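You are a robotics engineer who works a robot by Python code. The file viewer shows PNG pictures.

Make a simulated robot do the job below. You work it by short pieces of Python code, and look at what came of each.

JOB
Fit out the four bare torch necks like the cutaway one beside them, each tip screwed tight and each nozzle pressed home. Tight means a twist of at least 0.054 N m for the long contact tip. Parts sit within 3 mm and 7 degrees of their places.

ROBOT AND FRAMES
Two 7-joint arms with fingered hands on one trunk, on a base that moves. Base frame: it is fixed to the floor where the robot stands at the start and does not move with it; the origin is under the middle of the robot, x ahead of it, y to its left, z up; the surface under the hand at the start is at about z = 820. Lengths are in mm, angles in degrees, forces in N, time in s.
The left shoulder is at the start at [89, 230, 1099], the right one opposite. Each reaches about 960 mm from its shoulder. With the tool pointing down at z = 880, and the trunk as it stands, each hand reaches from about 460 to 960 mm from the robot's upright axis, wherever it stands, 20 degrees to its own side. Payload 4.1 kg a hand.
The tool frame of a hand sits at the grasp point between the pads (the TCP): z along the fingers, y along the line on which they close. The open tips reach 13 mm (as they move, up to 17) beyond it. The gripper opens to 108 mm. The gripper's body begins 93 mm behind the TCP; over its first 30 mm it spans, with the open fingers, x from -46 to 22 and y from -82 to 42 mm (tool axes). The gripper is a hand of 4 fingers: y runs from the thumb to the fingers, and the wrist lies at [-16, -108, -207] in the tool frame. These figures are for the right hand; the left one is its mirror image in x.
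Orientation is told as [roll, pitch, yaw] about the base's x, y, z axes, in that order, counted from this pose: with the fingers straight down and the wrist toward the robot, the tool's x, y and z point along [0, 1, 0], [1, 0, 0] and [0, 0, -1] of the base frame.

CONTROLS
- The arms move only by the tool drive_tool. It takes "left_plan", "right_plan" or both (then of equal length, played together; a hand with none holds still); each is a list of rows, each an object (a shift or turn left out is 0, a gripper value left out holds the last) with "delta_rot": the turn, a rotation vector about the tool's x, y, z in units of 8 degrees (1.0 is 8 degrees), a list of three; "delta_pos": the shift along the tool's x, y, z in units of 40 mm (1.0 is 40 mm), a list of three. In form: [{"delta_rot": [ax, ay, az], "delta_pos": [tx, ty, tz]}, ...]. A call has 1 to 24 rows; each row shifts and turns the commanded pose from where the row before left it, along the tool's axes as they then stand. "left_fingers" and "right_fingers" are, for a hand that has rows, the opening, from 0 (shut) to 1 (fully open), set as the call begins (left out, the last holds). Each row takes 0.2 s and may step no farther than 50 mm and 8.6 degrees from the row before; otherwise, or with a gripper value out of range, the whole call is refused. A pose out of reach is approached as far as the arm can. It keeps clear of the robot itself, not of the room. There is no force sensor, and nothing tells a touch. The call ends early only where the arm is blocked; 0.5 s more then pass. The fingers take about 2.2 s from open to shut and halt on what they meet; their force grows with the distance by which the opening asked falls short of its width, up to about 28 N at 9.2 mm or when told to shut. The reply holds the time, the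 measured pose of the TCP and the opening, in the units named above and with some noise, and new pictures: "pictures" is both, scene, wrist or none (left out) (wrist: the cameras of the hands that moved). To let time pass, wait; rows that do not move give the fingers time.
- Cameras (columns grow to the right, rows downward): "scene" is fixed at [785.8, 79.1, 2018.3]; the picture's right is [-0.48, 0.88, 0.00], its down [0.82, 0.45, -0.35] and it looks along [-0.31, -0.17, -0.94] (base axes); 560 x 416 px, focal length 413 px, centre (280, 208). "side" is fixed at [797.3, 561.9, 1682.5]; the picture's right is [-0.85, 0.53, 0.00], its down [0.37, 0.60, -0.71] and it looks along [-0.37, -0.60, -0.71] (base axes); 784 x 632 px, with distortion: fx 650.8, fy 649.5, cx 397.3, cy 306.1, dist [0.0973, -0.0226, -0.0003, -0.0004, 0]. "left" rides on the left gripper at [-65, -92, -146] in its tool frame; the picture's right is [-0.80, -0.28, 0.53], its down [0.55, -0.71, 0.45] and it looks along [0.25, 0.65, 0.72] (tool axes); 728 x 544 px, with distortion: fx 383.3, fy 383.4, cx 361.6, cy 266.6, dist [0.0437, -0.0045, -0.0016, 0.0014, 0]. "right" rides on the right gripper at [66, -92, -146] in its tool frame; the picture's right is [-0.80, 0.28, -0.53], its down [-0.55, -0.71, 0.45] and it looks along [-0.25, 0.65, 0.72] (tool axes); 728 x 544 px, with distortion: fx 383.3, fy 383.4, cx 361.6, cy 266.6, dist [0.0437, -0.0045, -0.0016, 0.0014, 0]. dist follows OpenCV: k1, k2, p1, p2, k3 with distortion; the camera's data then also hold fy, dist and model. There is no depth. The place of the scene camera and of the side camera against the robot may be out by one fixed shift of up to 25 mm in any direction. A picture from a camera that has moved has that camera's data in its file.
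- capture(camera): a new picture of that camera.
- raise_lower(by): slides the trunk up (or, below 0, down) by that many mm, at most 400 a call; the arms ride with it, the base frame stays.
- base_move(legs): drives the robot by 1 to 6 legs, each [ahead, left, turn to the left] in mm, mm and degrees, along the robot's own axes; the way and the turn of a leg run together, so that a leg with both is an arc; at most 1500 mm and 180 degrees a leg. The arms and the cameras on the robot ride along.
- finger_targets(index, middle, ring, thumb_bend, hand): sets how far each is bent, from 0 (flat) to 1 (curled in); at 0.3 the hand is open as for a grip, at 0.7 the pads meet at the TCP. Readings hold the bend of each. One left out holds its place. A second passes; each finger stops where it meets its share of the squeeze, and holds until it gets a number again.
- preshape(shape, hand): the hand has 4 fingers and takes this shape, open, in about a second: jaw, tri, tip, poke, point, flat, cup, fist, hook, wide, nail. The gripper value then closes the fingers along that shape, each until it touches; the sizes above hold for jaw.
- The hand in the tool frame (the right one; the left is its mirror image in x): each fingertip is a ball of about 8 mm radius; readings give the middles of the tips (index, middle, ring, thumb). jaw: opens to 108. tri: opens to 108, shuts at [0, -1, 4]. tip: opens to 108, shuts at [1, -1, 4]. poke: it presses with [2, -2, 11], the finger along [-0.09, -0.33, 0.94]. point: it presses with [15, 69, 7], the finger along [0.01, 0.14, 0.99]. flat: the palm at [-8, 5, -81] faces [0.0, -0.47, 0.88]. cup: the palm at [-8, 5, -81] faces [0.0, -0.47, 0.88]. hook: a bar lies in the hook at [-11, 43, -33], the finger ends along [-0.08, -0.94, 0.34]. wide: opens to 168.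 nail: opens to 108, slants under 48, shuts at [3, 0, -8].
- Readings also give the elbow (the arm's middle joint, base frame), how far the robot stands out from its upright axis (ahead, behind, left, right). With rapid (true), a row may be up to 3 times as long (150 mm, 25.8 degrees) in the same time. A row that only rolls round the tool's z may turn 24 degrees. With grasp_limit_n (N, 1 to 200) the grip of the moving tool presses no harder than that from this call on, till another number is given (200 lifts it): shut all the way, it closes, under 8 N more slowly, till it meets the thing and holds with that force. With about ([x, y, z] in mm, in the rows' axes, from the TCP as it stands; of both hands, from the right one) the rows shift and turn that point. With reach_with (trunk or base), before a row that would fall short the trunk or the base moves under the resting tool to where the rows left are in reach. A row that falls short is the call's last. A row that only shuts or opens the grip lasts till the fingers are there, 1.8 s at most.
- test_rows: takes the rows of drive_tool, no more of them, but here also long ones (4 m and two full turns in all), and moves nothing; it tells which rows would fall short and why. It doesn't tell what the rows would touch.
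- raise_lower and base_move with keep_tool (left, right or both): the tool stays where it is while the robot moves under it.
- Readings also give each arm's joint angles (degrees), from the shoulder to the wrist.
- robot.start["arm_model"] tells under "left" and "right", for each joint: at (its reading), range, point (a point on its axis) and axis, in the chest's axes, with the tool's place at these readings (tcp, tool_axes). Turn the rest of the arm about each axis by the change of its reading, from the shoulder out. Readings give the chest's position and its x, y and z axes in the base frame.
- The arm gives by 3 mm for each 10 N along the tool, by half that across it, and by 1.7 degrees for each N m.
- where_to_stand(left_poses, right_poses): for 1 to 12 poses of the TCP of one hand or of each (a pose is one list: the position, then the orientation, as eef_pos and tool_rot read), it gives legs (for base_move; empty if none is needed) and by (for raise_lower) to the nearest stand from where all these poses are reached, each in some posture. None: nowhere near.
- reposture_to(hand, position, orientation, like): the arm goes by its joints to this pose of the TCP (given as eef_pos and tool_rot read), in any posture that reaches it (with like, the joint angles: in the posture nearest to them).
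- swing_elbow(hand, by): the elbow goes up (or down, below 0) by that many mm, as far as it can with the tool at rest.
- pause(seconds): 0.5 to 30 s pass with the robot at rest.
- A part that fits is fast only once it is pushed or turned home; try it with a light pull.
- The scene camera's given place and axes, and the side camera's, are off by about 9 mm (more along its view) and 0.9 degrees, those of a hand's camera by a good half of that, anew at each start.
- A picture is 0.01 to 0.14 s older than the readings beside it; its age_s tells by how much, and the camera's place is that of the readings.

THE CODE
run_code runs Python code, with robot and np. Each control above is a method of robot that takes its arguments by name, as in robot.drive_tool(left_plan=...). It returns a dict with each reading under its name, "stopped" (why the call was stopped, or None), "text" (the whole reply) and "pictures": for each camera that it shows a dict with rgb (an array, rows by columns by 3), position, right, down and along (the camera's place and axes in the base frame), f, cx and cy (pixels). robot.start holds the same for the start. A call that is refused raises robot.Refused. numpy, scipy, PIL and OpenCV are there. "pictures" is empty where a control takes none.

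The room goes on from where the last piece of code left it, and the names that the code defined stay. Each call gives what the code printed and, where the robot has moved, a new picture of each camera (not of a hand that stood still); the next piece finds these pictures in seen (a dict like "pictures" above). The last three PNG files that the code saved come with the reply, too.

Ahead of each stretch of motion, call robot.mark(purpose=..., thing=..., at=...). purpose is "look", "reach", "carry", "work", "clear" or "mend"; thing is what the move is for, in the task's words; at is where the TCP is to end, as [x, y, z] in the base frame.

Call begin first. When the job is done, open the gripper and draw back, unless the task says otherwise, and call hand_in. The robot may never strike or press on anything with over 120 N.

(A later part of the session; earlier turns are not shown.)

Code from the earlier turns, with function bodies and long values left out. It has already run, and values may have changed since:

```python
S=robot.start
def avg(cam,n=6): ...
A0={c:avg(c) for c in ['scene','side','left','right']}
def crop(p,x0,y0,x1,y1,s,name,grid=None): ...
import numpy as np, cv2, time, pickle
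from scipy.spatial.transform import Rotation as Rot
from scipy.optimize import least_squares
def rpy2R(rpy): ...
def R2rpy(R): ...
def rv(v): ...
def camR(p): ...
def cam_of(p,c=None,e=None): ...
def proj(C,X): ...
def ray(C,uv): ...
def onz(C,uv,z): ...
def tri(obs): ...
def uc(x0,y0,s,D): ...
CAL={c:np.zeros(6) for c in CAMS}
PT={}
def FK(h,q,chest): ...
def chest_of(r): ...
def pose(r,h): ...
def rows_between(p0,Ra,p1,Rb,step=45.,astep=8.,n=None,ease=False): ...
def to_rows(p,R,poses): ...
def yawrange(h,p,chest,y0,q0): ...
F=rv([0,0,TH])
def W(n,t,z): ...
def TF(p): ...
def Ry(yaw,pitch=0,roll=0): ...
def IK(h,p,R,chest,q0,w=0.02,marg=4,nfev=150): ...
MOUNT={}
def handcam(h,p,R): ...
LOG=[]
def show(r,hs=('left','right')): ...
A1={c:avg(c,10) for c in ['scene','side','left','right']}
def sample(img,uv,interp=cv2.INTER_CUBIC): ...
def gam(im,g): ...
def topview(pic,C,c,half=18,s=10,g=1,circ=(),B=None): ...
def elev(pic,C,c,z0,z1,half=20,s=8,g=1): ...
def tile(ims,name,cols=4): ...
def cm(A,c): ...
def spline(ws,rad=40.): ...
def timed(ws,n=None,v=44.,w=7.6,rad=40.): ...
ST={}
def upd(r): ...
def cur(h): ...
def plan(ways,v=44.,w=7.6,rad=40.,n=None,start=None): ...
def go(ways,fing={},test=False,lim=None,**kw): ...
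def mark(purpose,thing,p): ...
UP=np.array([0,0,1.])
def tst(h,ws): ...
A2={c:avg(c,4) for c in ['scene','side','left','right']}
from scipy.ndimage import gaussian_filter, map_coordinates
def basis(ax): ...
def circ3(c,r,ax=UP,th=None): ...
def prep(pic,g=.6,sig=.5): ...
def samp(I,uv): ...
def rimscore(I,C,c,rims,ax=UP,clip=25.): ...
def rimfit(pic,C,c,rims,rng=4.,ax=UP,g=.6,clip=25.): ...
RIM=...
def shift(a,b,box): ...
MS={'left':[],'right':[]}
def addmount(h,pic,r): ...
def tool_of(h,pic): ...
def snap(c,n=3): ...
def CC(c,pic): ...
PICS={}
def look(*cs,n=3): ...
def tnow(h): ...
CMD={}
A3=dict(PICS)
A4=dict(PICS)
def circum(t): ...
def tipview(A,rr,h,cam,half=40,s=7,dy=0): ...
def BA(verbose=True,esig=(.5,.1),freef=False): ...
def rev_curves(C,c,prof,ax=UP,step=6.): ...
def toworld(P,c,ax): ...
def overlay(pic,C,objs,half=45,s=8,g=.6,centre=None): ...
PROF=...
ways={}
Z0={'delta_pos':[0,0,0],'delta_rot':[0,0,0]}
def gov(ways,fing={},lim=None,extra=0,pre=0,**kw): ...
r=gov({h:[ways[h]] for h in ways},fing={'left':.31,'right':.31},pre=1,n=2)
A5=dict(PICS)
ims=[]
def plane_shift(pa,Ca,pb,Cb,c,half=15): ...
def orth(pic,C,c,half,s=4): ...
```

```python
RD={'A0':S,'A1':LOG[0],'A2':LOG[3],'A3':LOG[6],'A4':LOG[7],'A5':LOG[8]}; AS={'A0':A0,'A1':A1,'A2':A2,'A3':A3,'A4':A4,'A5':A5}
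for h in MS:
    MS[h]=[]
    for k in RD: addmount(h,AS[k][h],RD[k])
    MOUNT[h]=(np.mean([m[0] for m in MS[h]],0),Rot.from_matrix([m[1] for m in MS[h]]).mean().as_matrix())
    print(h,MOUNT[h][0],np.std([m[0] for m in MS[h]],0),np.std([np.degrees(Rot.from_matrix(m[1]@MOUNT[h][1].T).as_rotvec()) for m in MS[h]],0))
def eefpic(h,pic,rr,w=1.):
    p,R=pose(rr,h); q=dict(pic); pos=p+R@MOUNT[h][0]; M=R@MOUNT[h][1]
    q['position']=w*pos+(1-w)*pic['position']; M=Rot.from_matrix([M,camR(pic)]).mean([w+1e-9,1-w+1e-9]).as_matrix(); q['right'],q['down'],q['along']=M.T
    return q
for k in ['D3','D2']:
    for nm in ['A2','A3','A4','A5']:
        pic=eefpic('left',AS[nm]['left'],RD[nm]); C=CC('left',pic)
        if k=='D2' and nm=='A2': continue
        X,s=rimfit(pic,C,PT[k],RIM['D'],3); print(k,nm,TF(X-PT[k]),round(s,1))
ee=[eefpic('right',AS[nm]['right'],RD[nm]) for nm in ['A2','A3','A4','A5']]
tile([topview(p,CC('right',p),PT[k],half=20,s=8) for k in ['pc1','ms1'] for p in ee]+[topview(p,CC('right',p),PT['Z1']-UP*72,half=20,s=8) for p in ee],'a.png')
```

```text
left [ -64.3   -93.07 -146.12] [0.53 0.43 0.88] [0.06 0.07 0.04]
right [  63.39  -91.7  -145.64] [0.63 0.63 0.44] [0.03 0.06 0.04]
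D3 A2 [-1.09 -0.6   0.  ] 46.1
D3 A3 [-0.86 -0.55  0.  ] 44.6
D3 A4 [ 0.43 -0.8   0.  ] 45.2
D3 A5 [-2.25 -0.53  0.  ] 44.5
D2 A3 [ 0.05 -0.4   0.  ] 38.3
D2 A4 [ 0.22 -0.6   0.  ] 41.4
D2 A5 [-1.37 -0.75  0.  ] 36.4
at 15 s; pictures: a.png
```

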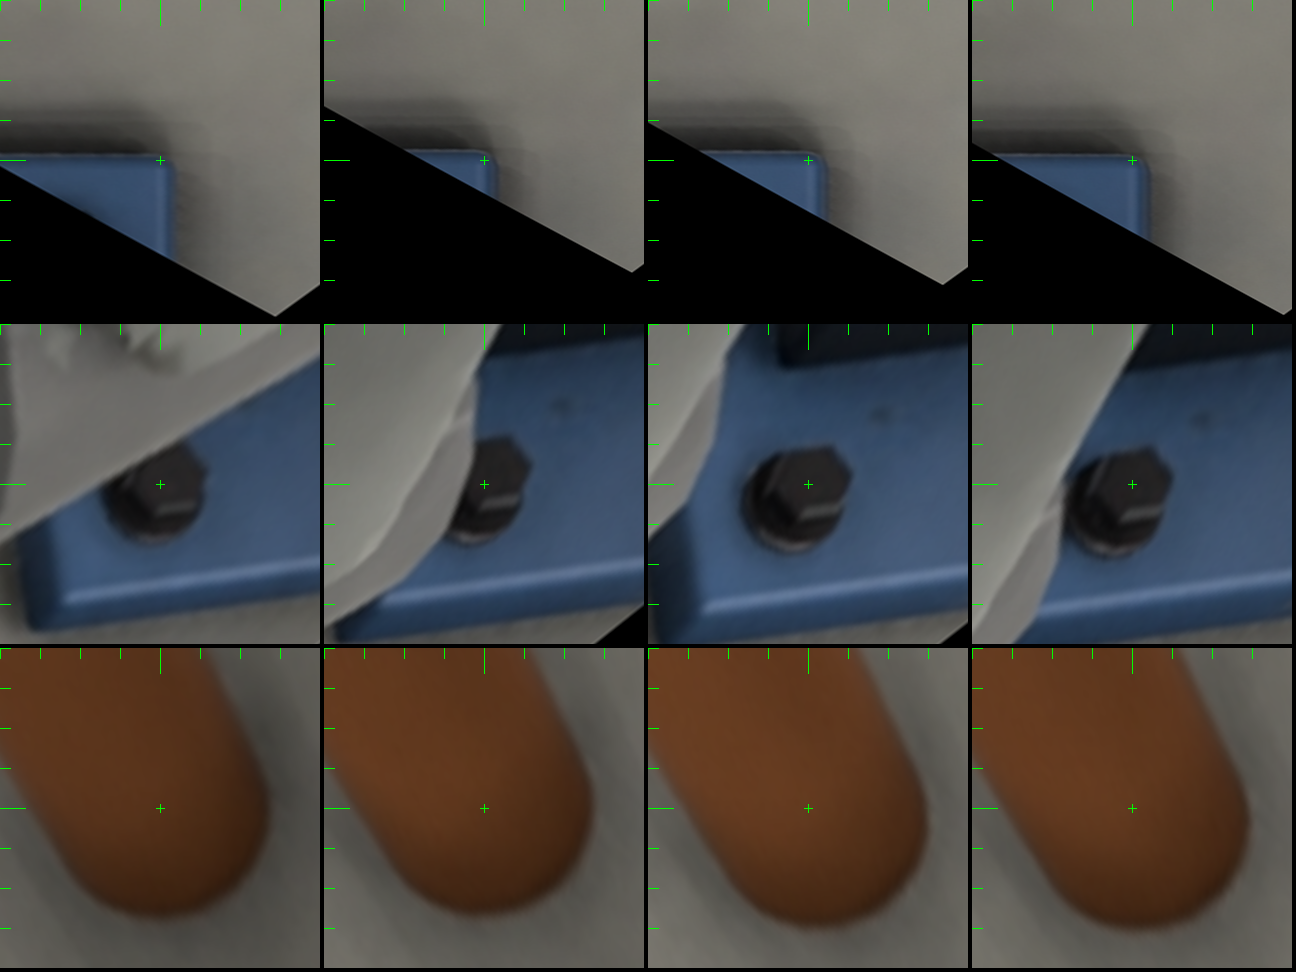

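```python
def hpic(h,n=3):
    pic=avg(h,n); q=eefpic(h,pic,ST['r'],.65); q['raw']=(pic['position'],camR(pic)); return q
def look(*cs,n=3):
    for c in cs: PICS[c]=hpic(c,n) if c in('left','right') else avg(c,n)
    return PICS
def tnow(h): return tool_of(h,hpic(h,1))
def gov(ways,fing={},lim=None,extra=0,pre=0,**kw):
    pl=plan(ways,start=CMD,**kw)
    for k in pl: pl[k]=[Z0]*pre+pl[k]+[Z0]*extra
    for h,f in fing.items(): pl[h+'_fingers']=float(f)
    if lim: pl['grasp_limit_n']=lim
    r=upd(robot.drive_tool(**pl))
    if r['stopped']: print('STOPPED',r['stopped'],r['text'])
    for h,ws in ways.items():
        CMD[h]=ws[-1]
        p,R=tnow(h); ERR[h].append(p-ws[-1][0]); print(h,'at',TF(p),R2rpy(F.T@R),'err',TF(p-ws[-1][0]),'w',r[h+'_grip_width'],'t',r['time_s'])
    return r
ERR={'left':[],'right':[]}
def grip(f,lim=None,rows=1):
    kw={}
    for h,v in f.items(): kw[h+'_plan']=[Z0]*rows; kw[h+'_fingers']=float(v)
    if lim: kw['grasp_limit_n']=lim
    r=upd(robot.drive_tool(**kw))
    for h in f:
        p,R=tnow(h); print(h,'w',r[h+'_grip_width'],'tips',r[h+'_fingertips'],'circum',circum(r[h+'_fingertips']),'err',TF(p-CMD[h][0]),'t',r['time_s'],r['stopped'])
    return r
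mark('reach','black insulators',CMD['right'][0])
gov({h:[(CMD[h][0]+CMD[h][1]@np.array(d),CMD[h][1])] for h,d in [('right',(-1.8,2.5,-0.3)),('left',(3.5,2.,-0.3))]})
look('left','right'); A6=dict(PICS)
r=grip({'left':0,'right':0},lim=10)
look('left','right'); A7=dict(PICS)
tile([gam(crop(A[h],300,270,430,430,4,None),.6) for A in (A6,A7) for h in ('right','left')],'a.png',2)
```

```text
right at [ 737.39 -421.09  834.8 ] [ 0.22 -0.01 19.85] err [-2.45  0.57 -0.8 ] w 33.1 t 15.4
left at [728.06  48.3  835.8 ] [-0.16 -0.56 10.08] err [-0.8   0.94  0.2 ] w 33.6 t 15.4
left w 17.4 tips [[-10.0, 12.8, 4.4], [10.4, 15.8, 4.2], [26.7, -6.9, -61.1], [1.6, -17.4, 3.0]] circum (array([2.28, 0.19]), np.float64(17.600205963413845)) err [-0.96  0.81  0.53] t 16.9 None
right w 14.6 tips [[10.3, 11.8, 4.1], [-10.4, 15.9, 4.4], [-26.9, -7.6, -64.2], [-0.3, -15.8, 2.6]] circum (array([-2.61,  0.92]), np.float64(16.881706424710732)) err [-3.75  0.05  0.74] t 16.9 None
at 17 s; pictures: scene, right, left, side, a.png
```

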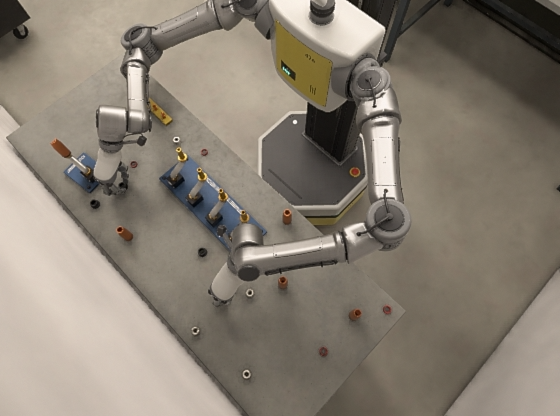

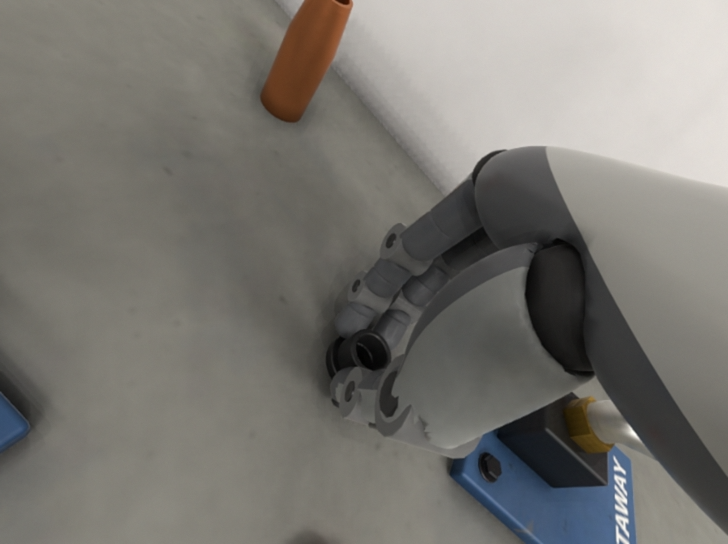

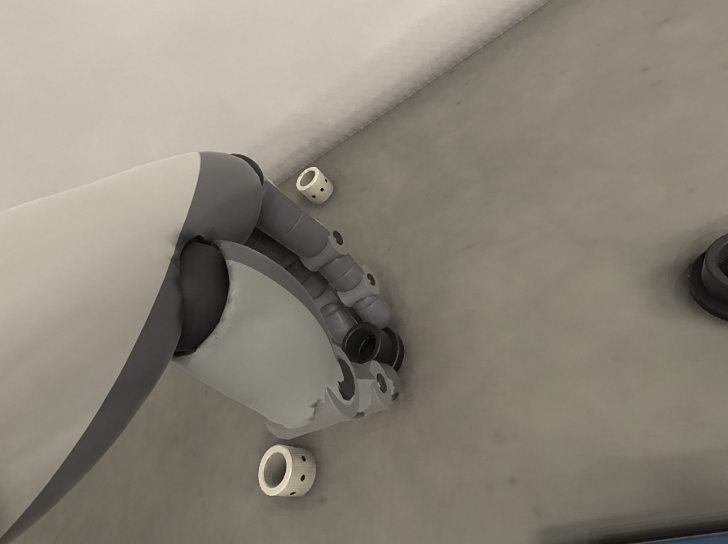

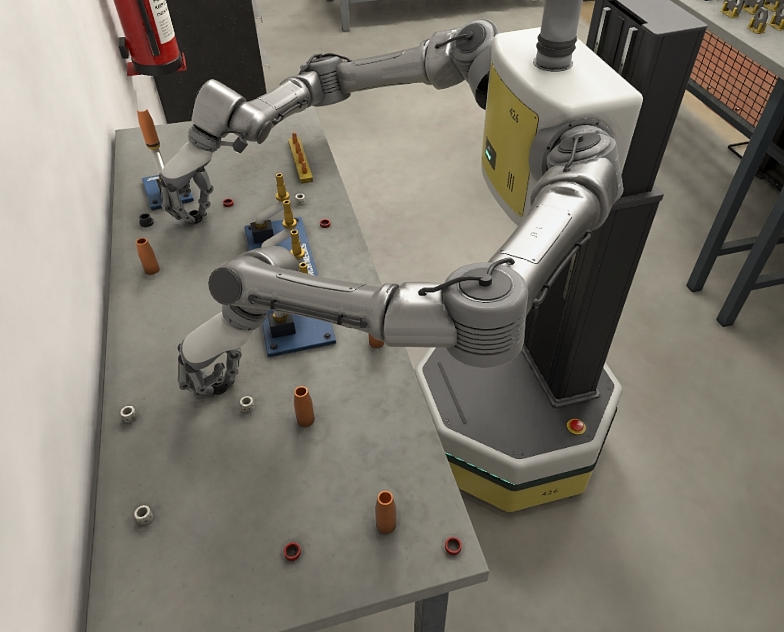

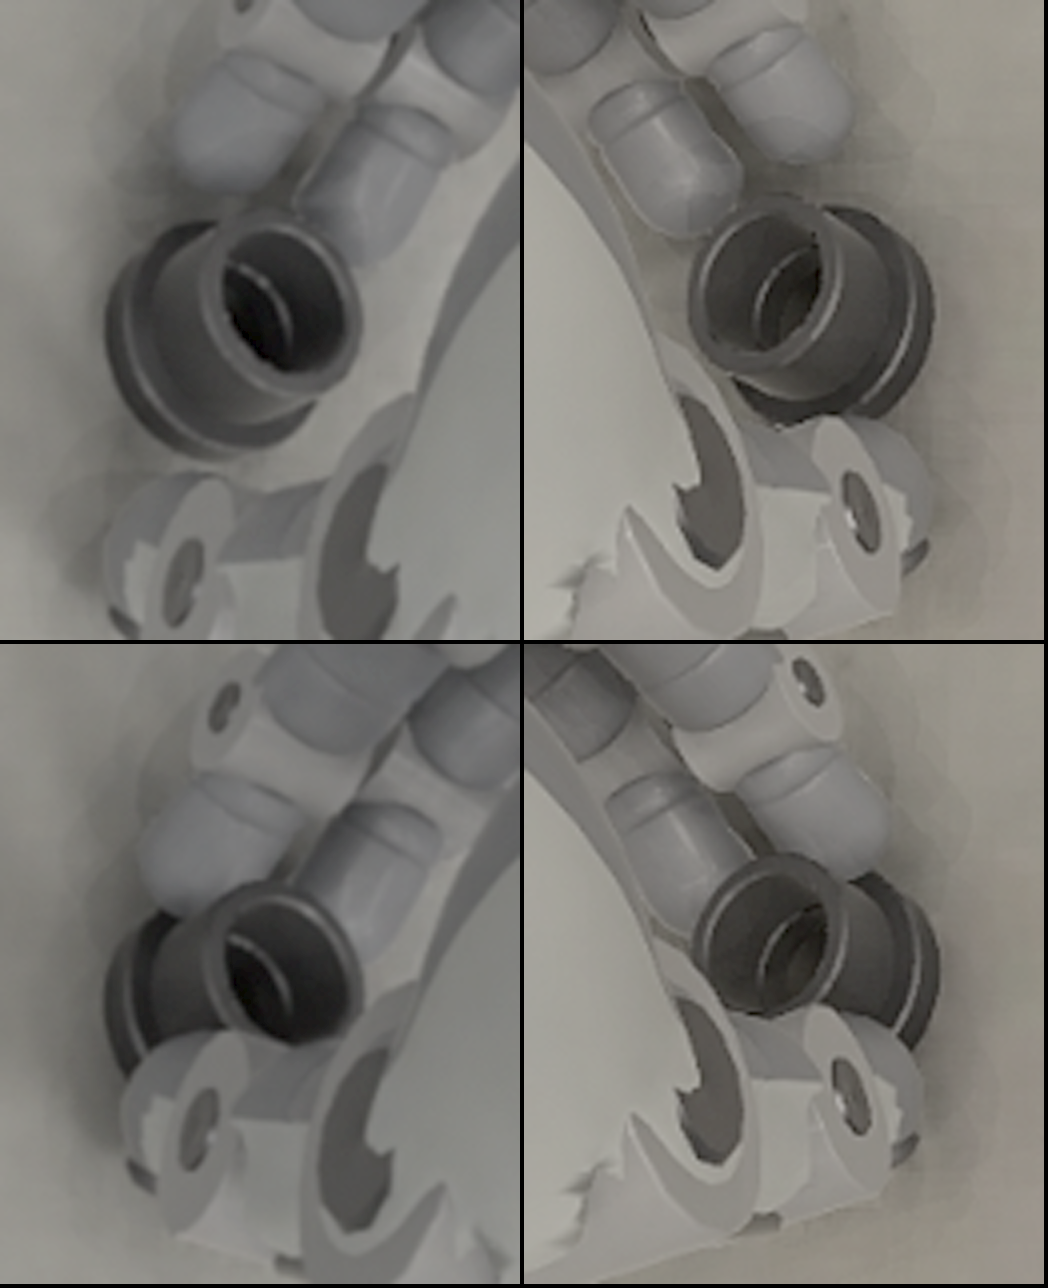

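```python
RR=Ry(20); RL=Ry(-20)
def held0(h,r=None):
    r=r or ST['r']; c,_=circum(r[h+'_fingertips']); return np.r_[c,0]
def over(h,k,z,R,off=None):
    off=held0(h) if off is None else off
    return (np.r_[PT[k][:2],z]-R@off,R)
pr,Rr=CMD['right']; pl_,Rl=CMD['left']
ways={'right':[(pr+UP*70,Rr),(W(660,-375,1025),RR),over('right','N1',1011,RR)],
      'left':[(pl_+UP*70,Rl),(W(660,-40,1028),Ry(-10)),over('left','N3',1011,RL)]}
t=robot.test_rows(**plan(ways,start=CMD)); print(t['text'])
mark('carry','black insulators',ways['right'][-1][0])
r=gov(ways,v=38,rad=50); show(r)
```

```text
every row is in reach
left fingertips at the last pose, as now bent (base frame): [[498.0, -303.0, 1007.0], [512.0, -290.0, 1007.0], [503.0, -262.0, 1072.0], [479.0, -276.0, 1007.0]]
right fingertips at the last pose, as now bent (base frame): [[454.0, -446.0, 1008.0], [459.0, -466.0, 1007.0], [436.0, -484.0, 1076.0], [426.0, -458.0, 1008.0]]
right at [ 552.9  -313.13 1010.93] [ 0.11 -0.07 19.86] err [-1.63 -0.41 -0.07] w 11.9 t 19.8
left at [ 553.81 -134.94 1010.53] [  0.38  -0.33 -20.07] err [-2.38  2.11 -0.47] w 14.2 t 19.8
t 19.8 stopped None
left [ 553.56 -134.63 1010.4 ] [  0.4   -0.3  -20.04] w 14.2 tri q [  92.   65.  -65.  114. -100.   74. -128.] 
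   tips [[-10.1, 12.0, 4.0], [9.6, 15.3, 4.0], [26.5, -4.4, -71.4], [0.0, -16.9, 2.8]] bend [0.66, 0.65, 1.0, 0.64]
right [ 552.64 -312.9  1010.6 ] [ 0.1  -0.1  19.86] w 11.9 tri q [ 74.  49. -46. 134.  65. -99.  72.] 
   tips [[9.5, 10.5, 5.4], [-9.6, 15.5, 4.4], [-27.0, -4.0, -71.0], [-0.3, -15.8, 2.6]] bend [0.67, 0.64, 1.0, 0.64]
at 20 s; pictures: scene, right, left, side
```

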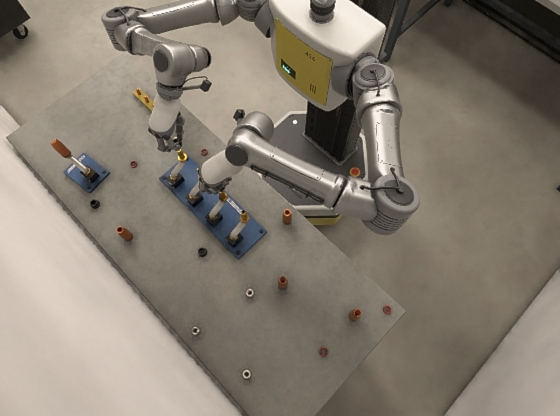

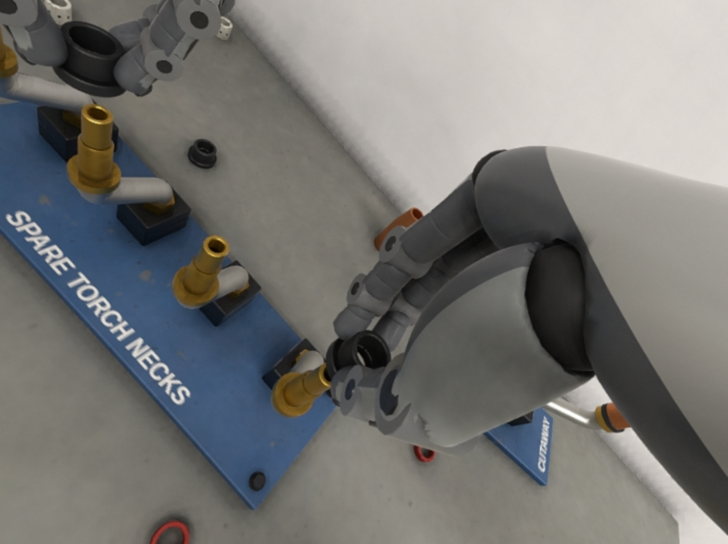

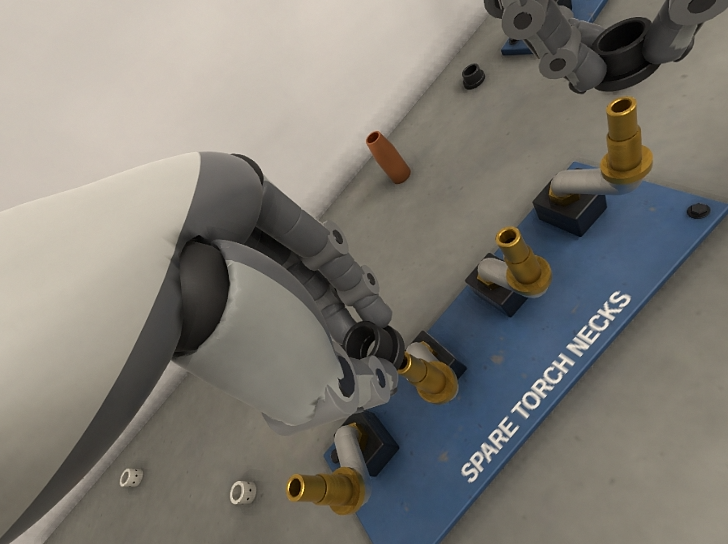

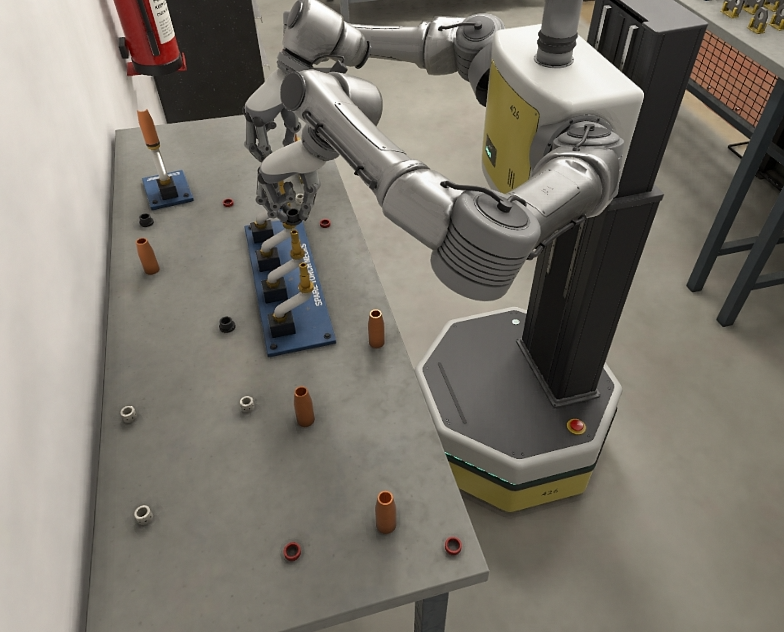

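```python
look('left','right','side',n=6); B0=dict(PICS); B0r=ST['r']
PROF['N']=[(0,-51),(13,-51),(13,-46),(7.5,-46),(7.5,-20),(6.25,-20),(6.25,0),(4,0),(4,-12),(0,-12)]
ims=[overlay(*cm(B0,h),[(PT[k],PROF['N'],UP)],half=55,s=5,g=.8) for h,k in [('right','N3'),('right','N2'),('right','N1'),('left','N1'),('left','N2'),('left','N4')]]
tile(ims,'a.png',3)
tile([gam(crop(B0['right'],20,0,170,130,5,None),.6),gam(crop(B0['left'],550,0,700,130,5,None),.6),gam(crop(B0['right'],270,300,420,430,5,None),.6),gam(crop(B0['left'],320,290,470,420,5,None),.6)],'b.png',2)
```

```text
at 20 s; pictures: a.png, b.png
```

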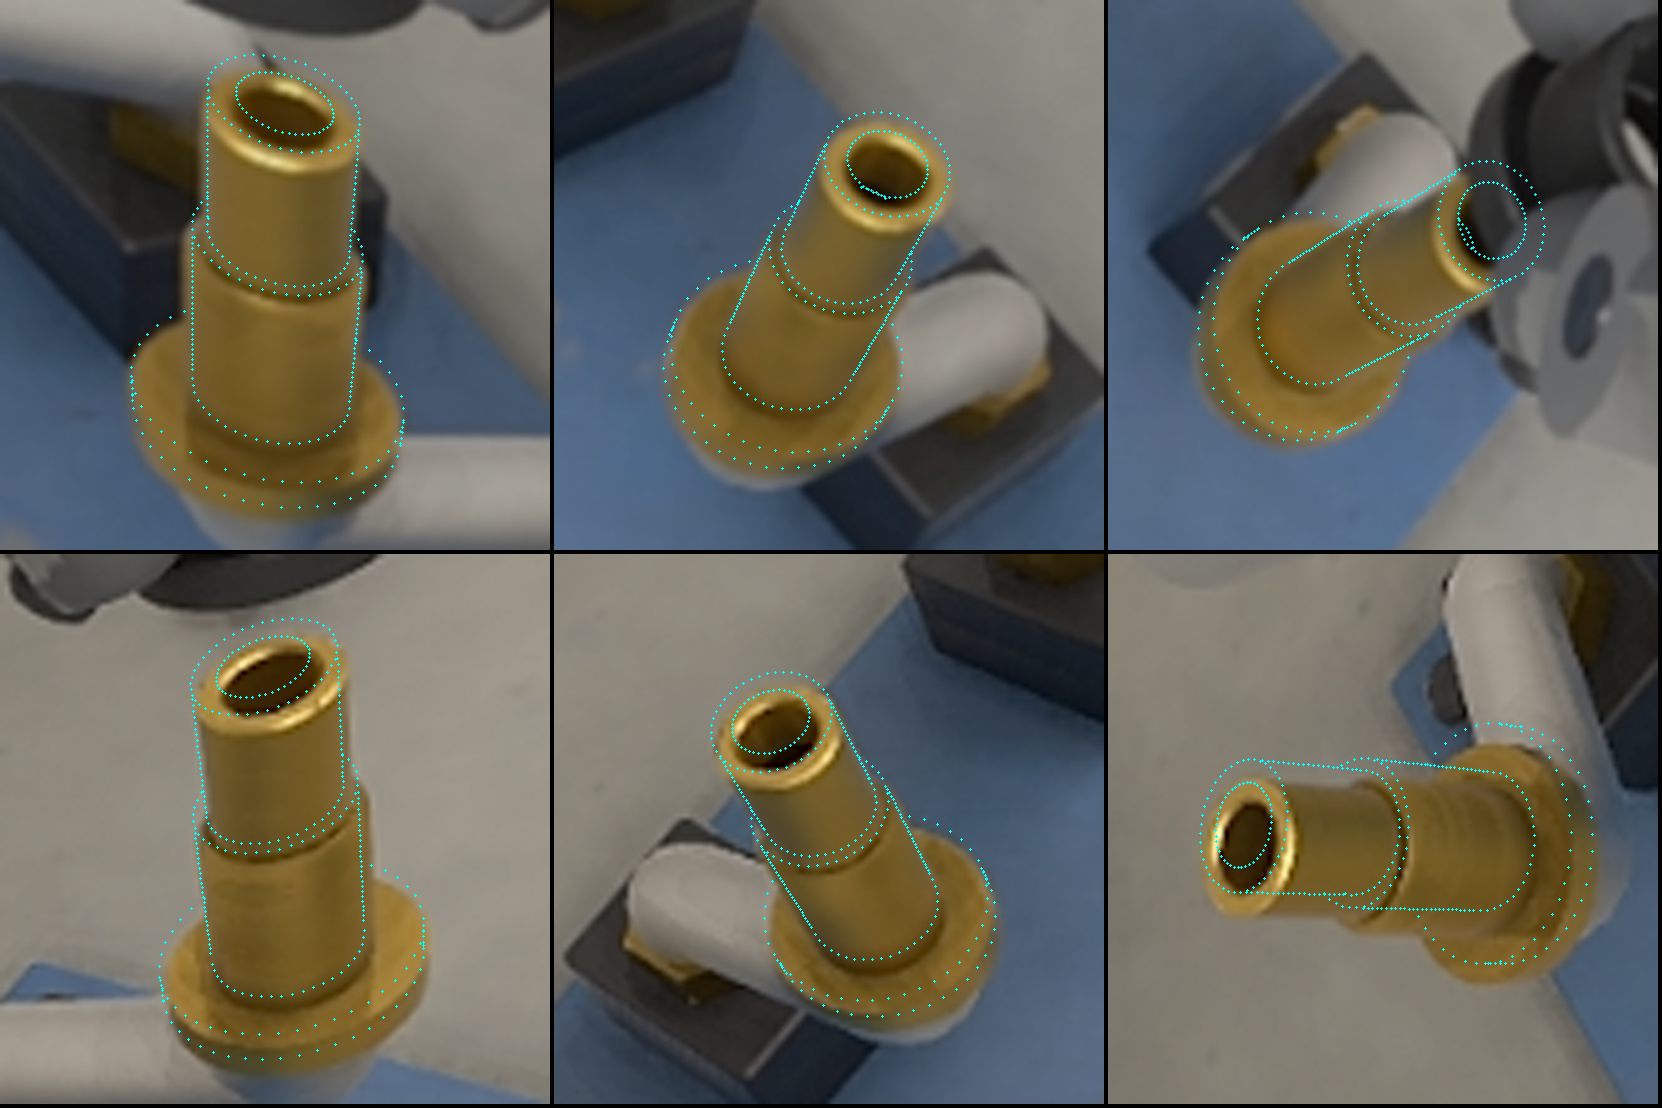

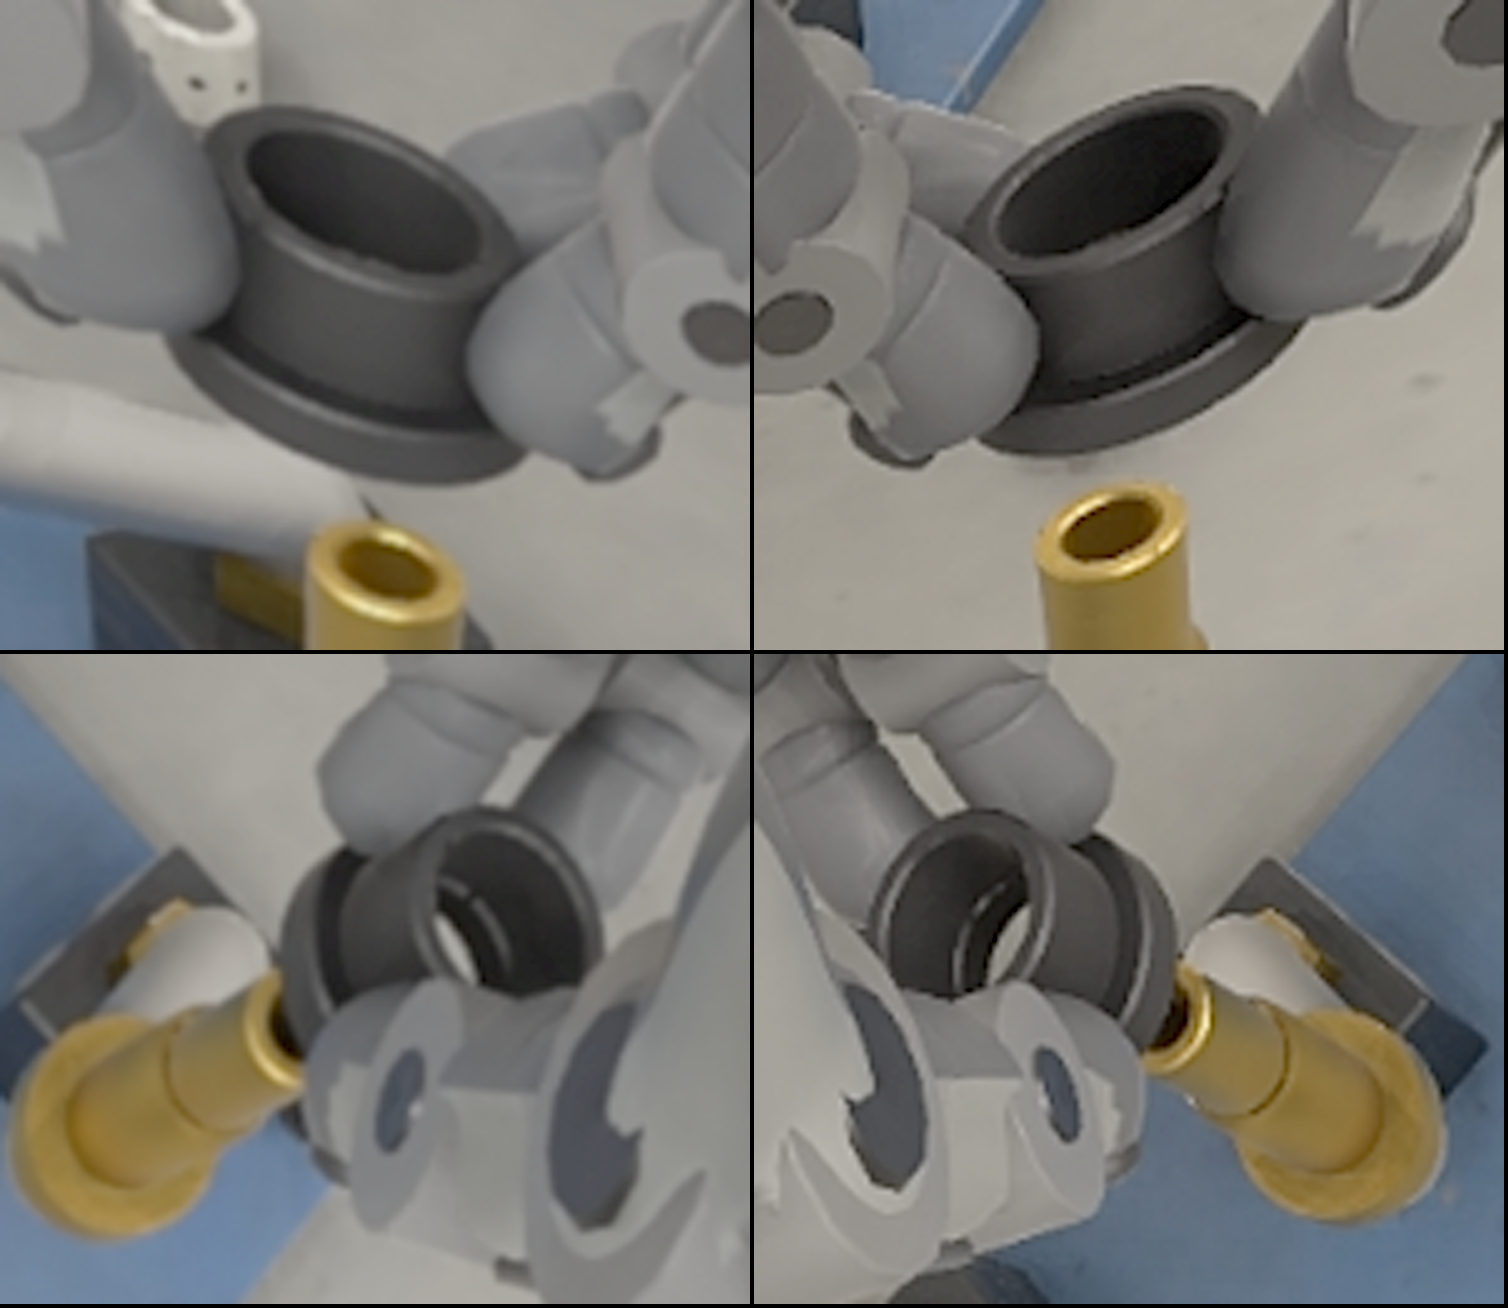

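```python
lib7=r'''
def cmap(pic,kind):
    key='_m'+kind
    if key not in pic:
        I=pic['rgb'].astype(np.float32); R_,G_,B_=I[...,0],I[...,1],I[...,2]; L=I.mean(2)
        m={'brass':(R_+G_)/2-B_,'dark':-L,'light':L,'red':R_-G_,'copper':R_-(G_+B_)/2}[kind]
        m=gaussian_filter(m,.6); pic[key]=m
    return pic[key]
def s1(m,uv): return map_coordinates(m,[uv[...,1].ravel(),uv[...,0].ravel()],order=3,mode='nearest',prefilter=False).reshape(uv.shape[:-1])
def mpts(prof,I,U,TH):
    pr=np.asarray(prof,float); J=np.minimum(I+1,len(pr)-1); q=pr[I]*(1-U[:,None])+pr[J]*U[:,None]
    return np.c_[q[:,0]*np.cos(TH),q[:,0]*np.sin(TH),q[:,1]]
def omask(C,c,prof,ax,box,s=4):
    M=np.zeros((int((box[3]-box[1])*s),int((box[2]-box[0])*s)),np.uint8); th=np.arange(0,360,6.)
    pr=np.asarray(prof,float); top=int(np.argmax(pr[:,1]))
    for i in range(top):
        (r0,z0),(r1,z1)=pr[i],pr[i+1]
        P=proj(C,np.r_[circ3(c+ax*z0,max(r0,.01),ax,th),circ3(c+ax*z1,max(r1,.01),ax,th)])
        cv2.fillConvexPoly(M,cv2.convexHull(np.round(((P-box[:2])*s)*16).astype(np.int32)),1,8,4)
    return M
def sil(C,c,prof,ax,step=5.):
    """outer silhouette samples as (I,U,TH), with image normals pointing out"""
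    a,b,ax=basis(ax); cam=np.array([(C['t']-c)@a,(C['t']-c)@b,(C['t']-c)@ax]); pr=np.asarray(prof,float)
    top=int(np.argmax(pr[:,1])); I=[];U=[];TH=[];T=[]
    for i in range(top+1):
        if pr[i,0]<=0.3: continue
        th=np.arange(0,2*np.pi,max(np.radians(step),.7/pr[i,0])); I+=[i]*len(th);U+=[0]*len(th);TH+=list(th);T+=list(np.c_[-np.sin(th),np.cos(th),0*th])
    D=np.hypot(*cam[:2]); ph=np.arctan2(cam[1],cam[0])
    for i in range(top):
        (r0,z0),(r1,z1)=pr[i],pr[i+1]
        if z1-z0<1.5: continue
        k=(r1-r0)/(z1-z0); cs=(r0+k*(cam[2]-z0))/D
        if abs(cs)>=1: continue
        for sg in(-1,1):
            t=ph+sg*np.arccos(cs); u=np.linspace(.06,.94,max(3,int((z1-z0)/1.))); I+=[i]*len(u);U+=list(u);TH+=[t]*len(u);T+=[[k*np.cos(t),k*np.sin(t),1]]*len(u)
    I,U,TH,T=np.array(I),np.array(U,float),np.array(TH),np.array(T)
    P=mpts(prof,I,U,TH); uv=proj(C,toworld(P,c,ax)); tt=proj(C,toworld(P+.05*T,c,ax))-uv
    N=np.c_[tt[:,1],-tt[:,0]]; N/=np.linalg.norm(N,axis=1)[:,None]+1e-12
    box=np.r_[np.floor(uv.min(0))-6,np.ceil(uv.max(0))+6]
    if (box[2:]-box[:2]).max()>400: return None
    M=omask(C,c,prof,ax,box,6)
    def ins(q): j=np.round((q-box[:2])*6).astype(int); return M[j[:,1],j[:,0]]>0
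    N*=np.where(ins(uv+.9*N),-1,1)[:,None]
    ok=~ins(uv+.3*N)&~ins(uv+1.5*N)&ins(uv-.9*N)
    return I[ok],U[ok],TH[ok],N[ok]
def rimpts(C,c,prof,ax,i,arc=None):
    a,b,ax=basis(ax); cam=np.array([(C['t']-c)@a,(C['t']-c)@b]); ph=np.arctan2(cam[1],cam[0])
    TH=ph+np.radians(np.arange(-180,180,max(6.,np.degrees(.7/prof[i][0])))); d=np.abs(np.degrees(TH-ph))
    if arc: TH=TH[(d>=arc[0])&(d<=arc[1])]
    I=np.full(len(TH),i); U=0*TH; P=mpts(prof,I,U,TH); uv=proj(C,toworld(P,c,ax))
    tt=proj(C,toworld(P+.05*np.c_[-np.sin(TH),np.cos(TH),0*TH],c,ax))-uv; N=np.c_[tt[:,1],-tt[:,0]]; N/=np.linalg.norm(N,axis=1)[:,None]
    o=proj(C,toworld(P+.05*np.c_[np.cos(TH),np.sin(TH),0*TH],c,ax))-uv; N*=np.sign((o*N).sum(1))[:,None]
    return I,U,TH,N
def search(pic,kind,uv,N,rng,thr):
    m=cmap(pic,kind); H,Wd=m.shape; d=np.arange(-rng-.5,rng+.51,.25); T=np.c_[-N[:,1],N[:,0]]
    Q=uv[:,None]+d[None,:,None]*N[:,None]
    g=sum(s1(m,Q-.5*N[:,None]+k*T[:,None])-s1(m,Q+.5*N[:,None]+k*T[:,None]) for k in(-.8,0,.8))/3
    pk=(g[:,1:-1]>=g[:,:-2])&(g[:,1:-1]>g[:,2:]); sc=np.where(pk,np.minimum(g[:,1:-1],3*thr+.3*g[:,1:-1])*np.exp(-.5*(d[1:-1]/(1.2*rng))**2),-1)
    j=sc.argmax(1)+1; n=np.arange(len(uv)); y0,y1,y2=g[n,j-1],g[n,j],g[n,j+1]
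    off=d[j]+.25*np.clip(.5*(y0-y2)/np.minimum(y0-2*y1+y2,-1e-6),-1,1); E=uv+off[:,None]*N
    gt=s1(m,E-.7*T)-s1(m,E+.7*T); gn=s1(m,E-.7*N)-s1(m,E+.7*N)
    ok=(sc.max(1)>0)&(y1>thr)&(np.abs(gt)<.4*gn)&(E[:,0]>3)&(E[:,1]>3)&(E[:,0]<Wd-4)&(E[:,1]<H-4)
    if 'hand' in pic:
        ok&=~pic['hand'][np.clip(E[:,1].round().astype(int),0,H-1),np.clip(E[:,0].round().astype(int),0,Wd-1)]
    return E,ok
def edgefit(x0,sig,build,rngs=(4,3,2,1.5,1.2),px=.5):
    """build(x) -> list of (pic,C,c,prof,ax,feats); feats: ('sil',map,thr[,zmin,zmax]) or ('rim',map,thr,i,arc)"""
    x=np.array(x0,float); x0=np.array(x0,float); sig=np.array(sig,float)
    for rng in rngs:
        M=[]
        for k,(pic,C,c,prof,ax,feats) in enumerate(build(x)):
            if (c-C['t'])@C['R'][:,2]<30: continue
            for f in feats:
                o=sil(C,c,prof,ax) if f[0]=='sil' else rimpts(C,c,prof,ax,f[3],f[4])
                if o is None or len(o[0])==0: continue
                I,U,TH,N=o; P=mpts(prof,I,U,TH); uv=proj(C,toworld(P,c,ax)); E,ok=search(pic,f[1],uv,N,rng,f[2])
                if f[0]=='sil' and len(f)>3: ok&=(P[:,2]>=f[3])&(P[:,2]<=f[4])
                if ok.sum(): M.append((k,I[ok],U[ok],TH[ok],N[ok],E[ok]))
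        def res(x):
            B=build(x); return [((proj(B[k][1],toworld(mpts(B[k][3],I,U,TH),B[k][2],B[k][4]))-E)*N).sum(1) for k,I,U,TH,N,E in M]
        wts=None
        for it in range(3):
            r=np.concatenate(res(x)) if M else np.zeros(0); sc=max(.35,rng*(.6,.35,.25)[it]); wts=1/np.sqrt(1+(r/sc)**2)**(1 if it==0 else 2)
            s=least_squares(lambda y:np.r_[(np.concatenate(res(y))*wts/px if M else []),(y-x0)/sig],x,max_nfev=4,x_scale=sig); x=s.x
    cov=np.linalg.inv(s.jac.T@s.jac)
    return x,np.sqrt(np.diag(cov)),M,res(x)
def showfit(B,M,rs,sel=None,half=50,s=5,g=.65):
    ims=[]
    for k,(pic,C,c,prof,ax,feats) in enumerate(B):
        if sel is not None and k not in sel: continue
        zs=[p[1] for p in prof]; c0=np.round(proj(C,c+ax*(min(zs)+max(zs))/2)).astype(int); H,Wd=pic['rgb'].shape[:2]
        if not(-20<c0[0]<Wd+20 and -20<c0[1]<H+20): continue
        x0=int(np.clip(c0[0]-half,0,Wd-2*half)); y0=int(np.clip(c0[1]-half,0,H-2*half))
        im=np.ascontiguousarray(gam(crop(pic,x0,y0,x0+2*half,y0+2*half,s,None),g))
        def dot(u,col): cv2.circle(im,(int(round((u[0]-x0+.5)*s-.5)),int(round((u[1]-y0+.5)*s-.5))),1,col,-1)
        P,T,ids=rev_curves(C,c,prof,ax,12.)
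        for u in proj(C,toworld(P,c,ax)): dot(u,(0,200,255))
        for m,r in zip(M,rs):
            if m[0]==k:
                for u,e in zip(m[5],r): dot(u,(0,255,0) if abs(e)<.6 else (255,0,0))
        ims.append(im)
    return ims
def neckprof(q): # r_top,r_low,r_fl,z_step,z_fl,z_bot
    return [(0,q[5]),(q[2]-.5,q[5]),(q[2],q[5]+.5),(q[2],q[4]-.5),(q[2]-.5,q[4]),(q[1],q[4]),(q[1],q[3]-.5),(q[1]-.5,q[3]),(q[0],q[3]),(q[0],-.6),(q[0]-.6,0),(4.1,0),(4.1,-12),(0,-12)]
'''
open('lib7.py','w').write(lib7); exec(lib7)
q0=np.array([6.3,7.8,13,-20,-46,-50])
def necks(x): return [PT['N1']+x[:3]+rv([0,0,x[3]])@F[:,1]*(90+x[4])*i for i in range(4)]
def build(x):
    Ns=necks(x[12:17]); prof=neckprof(x[17:23]); out=[]
    for j,h in enumerate(['right','left']):
        C=cam_of(B0[h],CAL[h],x[6*j:6*j+6])
        for c in Ns: out.append((B0[h],C,c,prof,UP,[('sil','brass',8)]))
    return out
x0=np.r_[np.zeros(12),0,0,-1.5,-.2,0,q0]; sig=np.r_[[1,1,1,.25,.25,.25]*2,3,3,3,.5,.3,.5,.5,.5,2,2,2]
t0=time.time(); x,sd,M,rs=edgefit(x0,sig,build,rngs=(6,4,3,2,1.5,1.2)); print(time.time()-t0)
print(x[:12],x[12:17],x[17:]); print(sd); print([(m[0],len(r),round(float(np.median(np.abs(r))),2)) for m,r in zip(M,rs)])
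tile(showfit(build(x),M,rs,half=55,s=4),'a.png',4)
```

```text
6.311781644821167
[-0.41  0.5   0.12 -0.08 -0.1   0.04  0.45 -0.45 -0.22 -0.23  0.01  0.02] [-0.39 -0.39 -0.61 -0.1   0.03] [  6.28   7.89  12.84 -21.61 -45.54 -52.79]
[0.72 0.72 0.7  0.04 0.08 0.16 0.73 0.72 0.7  0.03 0.07 0.16 0.81 0.81 0.88 0.16 0.28 0.03 0.03 0.05 0.19 0.19 0.19]
[(0, 99, 0.17), (1, 152, 0.16), (2, 179, 0.15), (3, 30, 0.09), (4, 177, 0.13), (5, 151, 0.13), (6, 106, 0.18), (7, 164, 0.1)]
at 20 s; pictures: a.png
```

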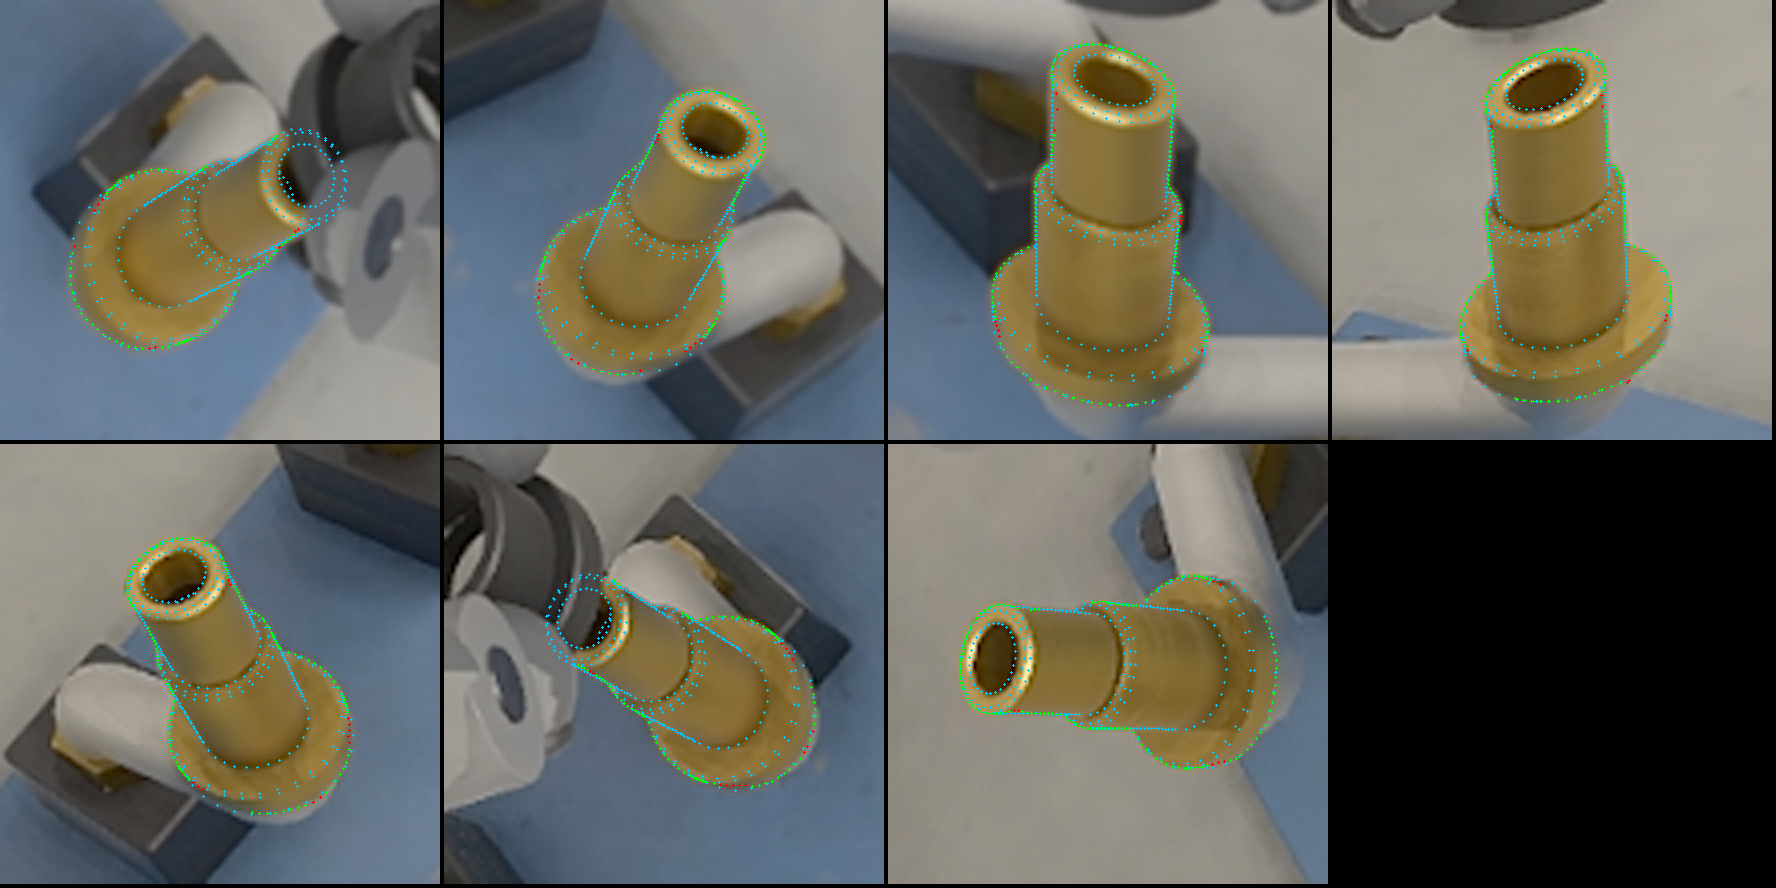

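```python
NK=necks(x[12:17]); PROF['N']=neckprof(x[17:23]); EB0={'right':x[:6],'left':x[6:12]}
for i in range(4): PT['N%d'%(i+1)]=NK[i]
print([TF(n) for n in NK])
def insprof(q): # bore, r_fl, h_fl, r_body, r_top, h
    return [(q[0],0),(q[1]-.5,0),(q[1],.5),(q[1],q[2]-.5),(q[1]-.5,q[2]),(q[3],q[2]),(q[4],q[5]-.5),(q[4]-.5,q[5]),(q[0],q[5])]
FE={'I':[('sil','dark',5),('rim','dark',3,8,None)]}
views=[(A3,'right','I1'),(A3,'left','I4b'),(A2,'right','I1'),(A2,'left','I4b')]
X0=[rimfit(*cm(A,h),PT[k],RIM['I'],3)[0]-UP*17 for A,h,k in views]
def axof(a,b): return rv(F@np.array([a,b,0.]))@UP
H0={h:tool_of(h,B0[h]) for h in ['right','left']}
c0={h:H0[h][0]+H0[h][1]@(held0(h)+[0,0,15.]) for h in H0}
def build(x):
    prof=insprof(x[:6]); out=[]
    for j,(A,h,k) in enumerate(views): out.append((*cm(A,h),X0[j]+x[6+3*j:9+3*j],prof,UP,FE['I']))
    for j,h in enumerate(['right','left']):
        y=x[18+5*j:23+5*j]
        for cam in ['right','left']: out.append((B0[cam],cam_of(B0[cam],CAL[cam],EB0[cam]),c0[h]+y[:3],prof,axof(*y[3:]),FE['I']))
    return out
x0=np.r_[8,13.4,4,11.1,10.7,17,np.zeros(22)]; sig=np.r_[.5,.5,1,.5,.5,1,[2,2,1]*4,[2,2,2,4,4]*2]
x,sd,M,rs=edgefit(x0,sig,build,rngs=(4,3,2,1.5,1.2))
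print(x[:6],x[6:18],x[18:]); print(sd); print([(m[0],len(r),round(float(np.median(np.abs(r))),2)) for m,r in zip(M,rs)])
for j,(h,k) in enumerate([('right','N1'),('left','N3')]): print(h,TF(c0[h]+x[18+5*j:21+5*j]-PT[k]),'tool',H0[h][1].T@(c0[h]+x[18+5*j:21+5*j]-H0[h][0]),held0(h))
tile(showfit(build(x),M,rs,half=45,s=5,g=.55),'a.png',4)
```

```text
[array([ 556.02, -315.34,  970.86]), array([ 556.17, -225.31,  970.86]), array([ 556.33, -135.28,  970.86]), array([556.48, -45.25, 970.86])]
[ 8.11 13.81  6.24 11.   11.16 17.71] [ 0.88 -0.48 -1.91  0.91  0.4  -1.8   0.11 -0.03 -1.02 -0.2   0.07  0.33] [-1.05  0.96 -1.47 -0.21  3.39 -1.78 -1.25 -1.21 -1.24  2.5 ]
[0.02 0.04 0.21 0.48 0.03 0.06 0.21 0.13 0.31 0.23 0.12 0.34 0.23 0.15 0.45 0.13 0.06 0.45 0.1  0.09 0.09 0.29 0.37 0.1  0.07 0.09 0.28 0.32]
[(0, 119, 0.13), (0, 60, 0.26), (1, 116, 0.12), (1, 54, 0.25), (2, 101, 0.11), (2, 60, 0.11), (3, 94, 0.08), (3, 59, 0.53), (4, 64, 0.26), (4, 33, 0.13), (5, 92, 0.14), (5, 57, 0.38), (6, 94, 0.11), (6, 59, 0.19), (7, 66, 0.15), (7, 47, 0.39)]
right [-2.95 -0.2  23.59] tool [-2.35 -0.67 16.47] [-3.37  0.32  0.  ]
left [-3.03  0.61 23.48] tool [-0.03 -0.67 16.19] [2.03 0.03 0.  ]
at 20 s; pictures: a.png
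```

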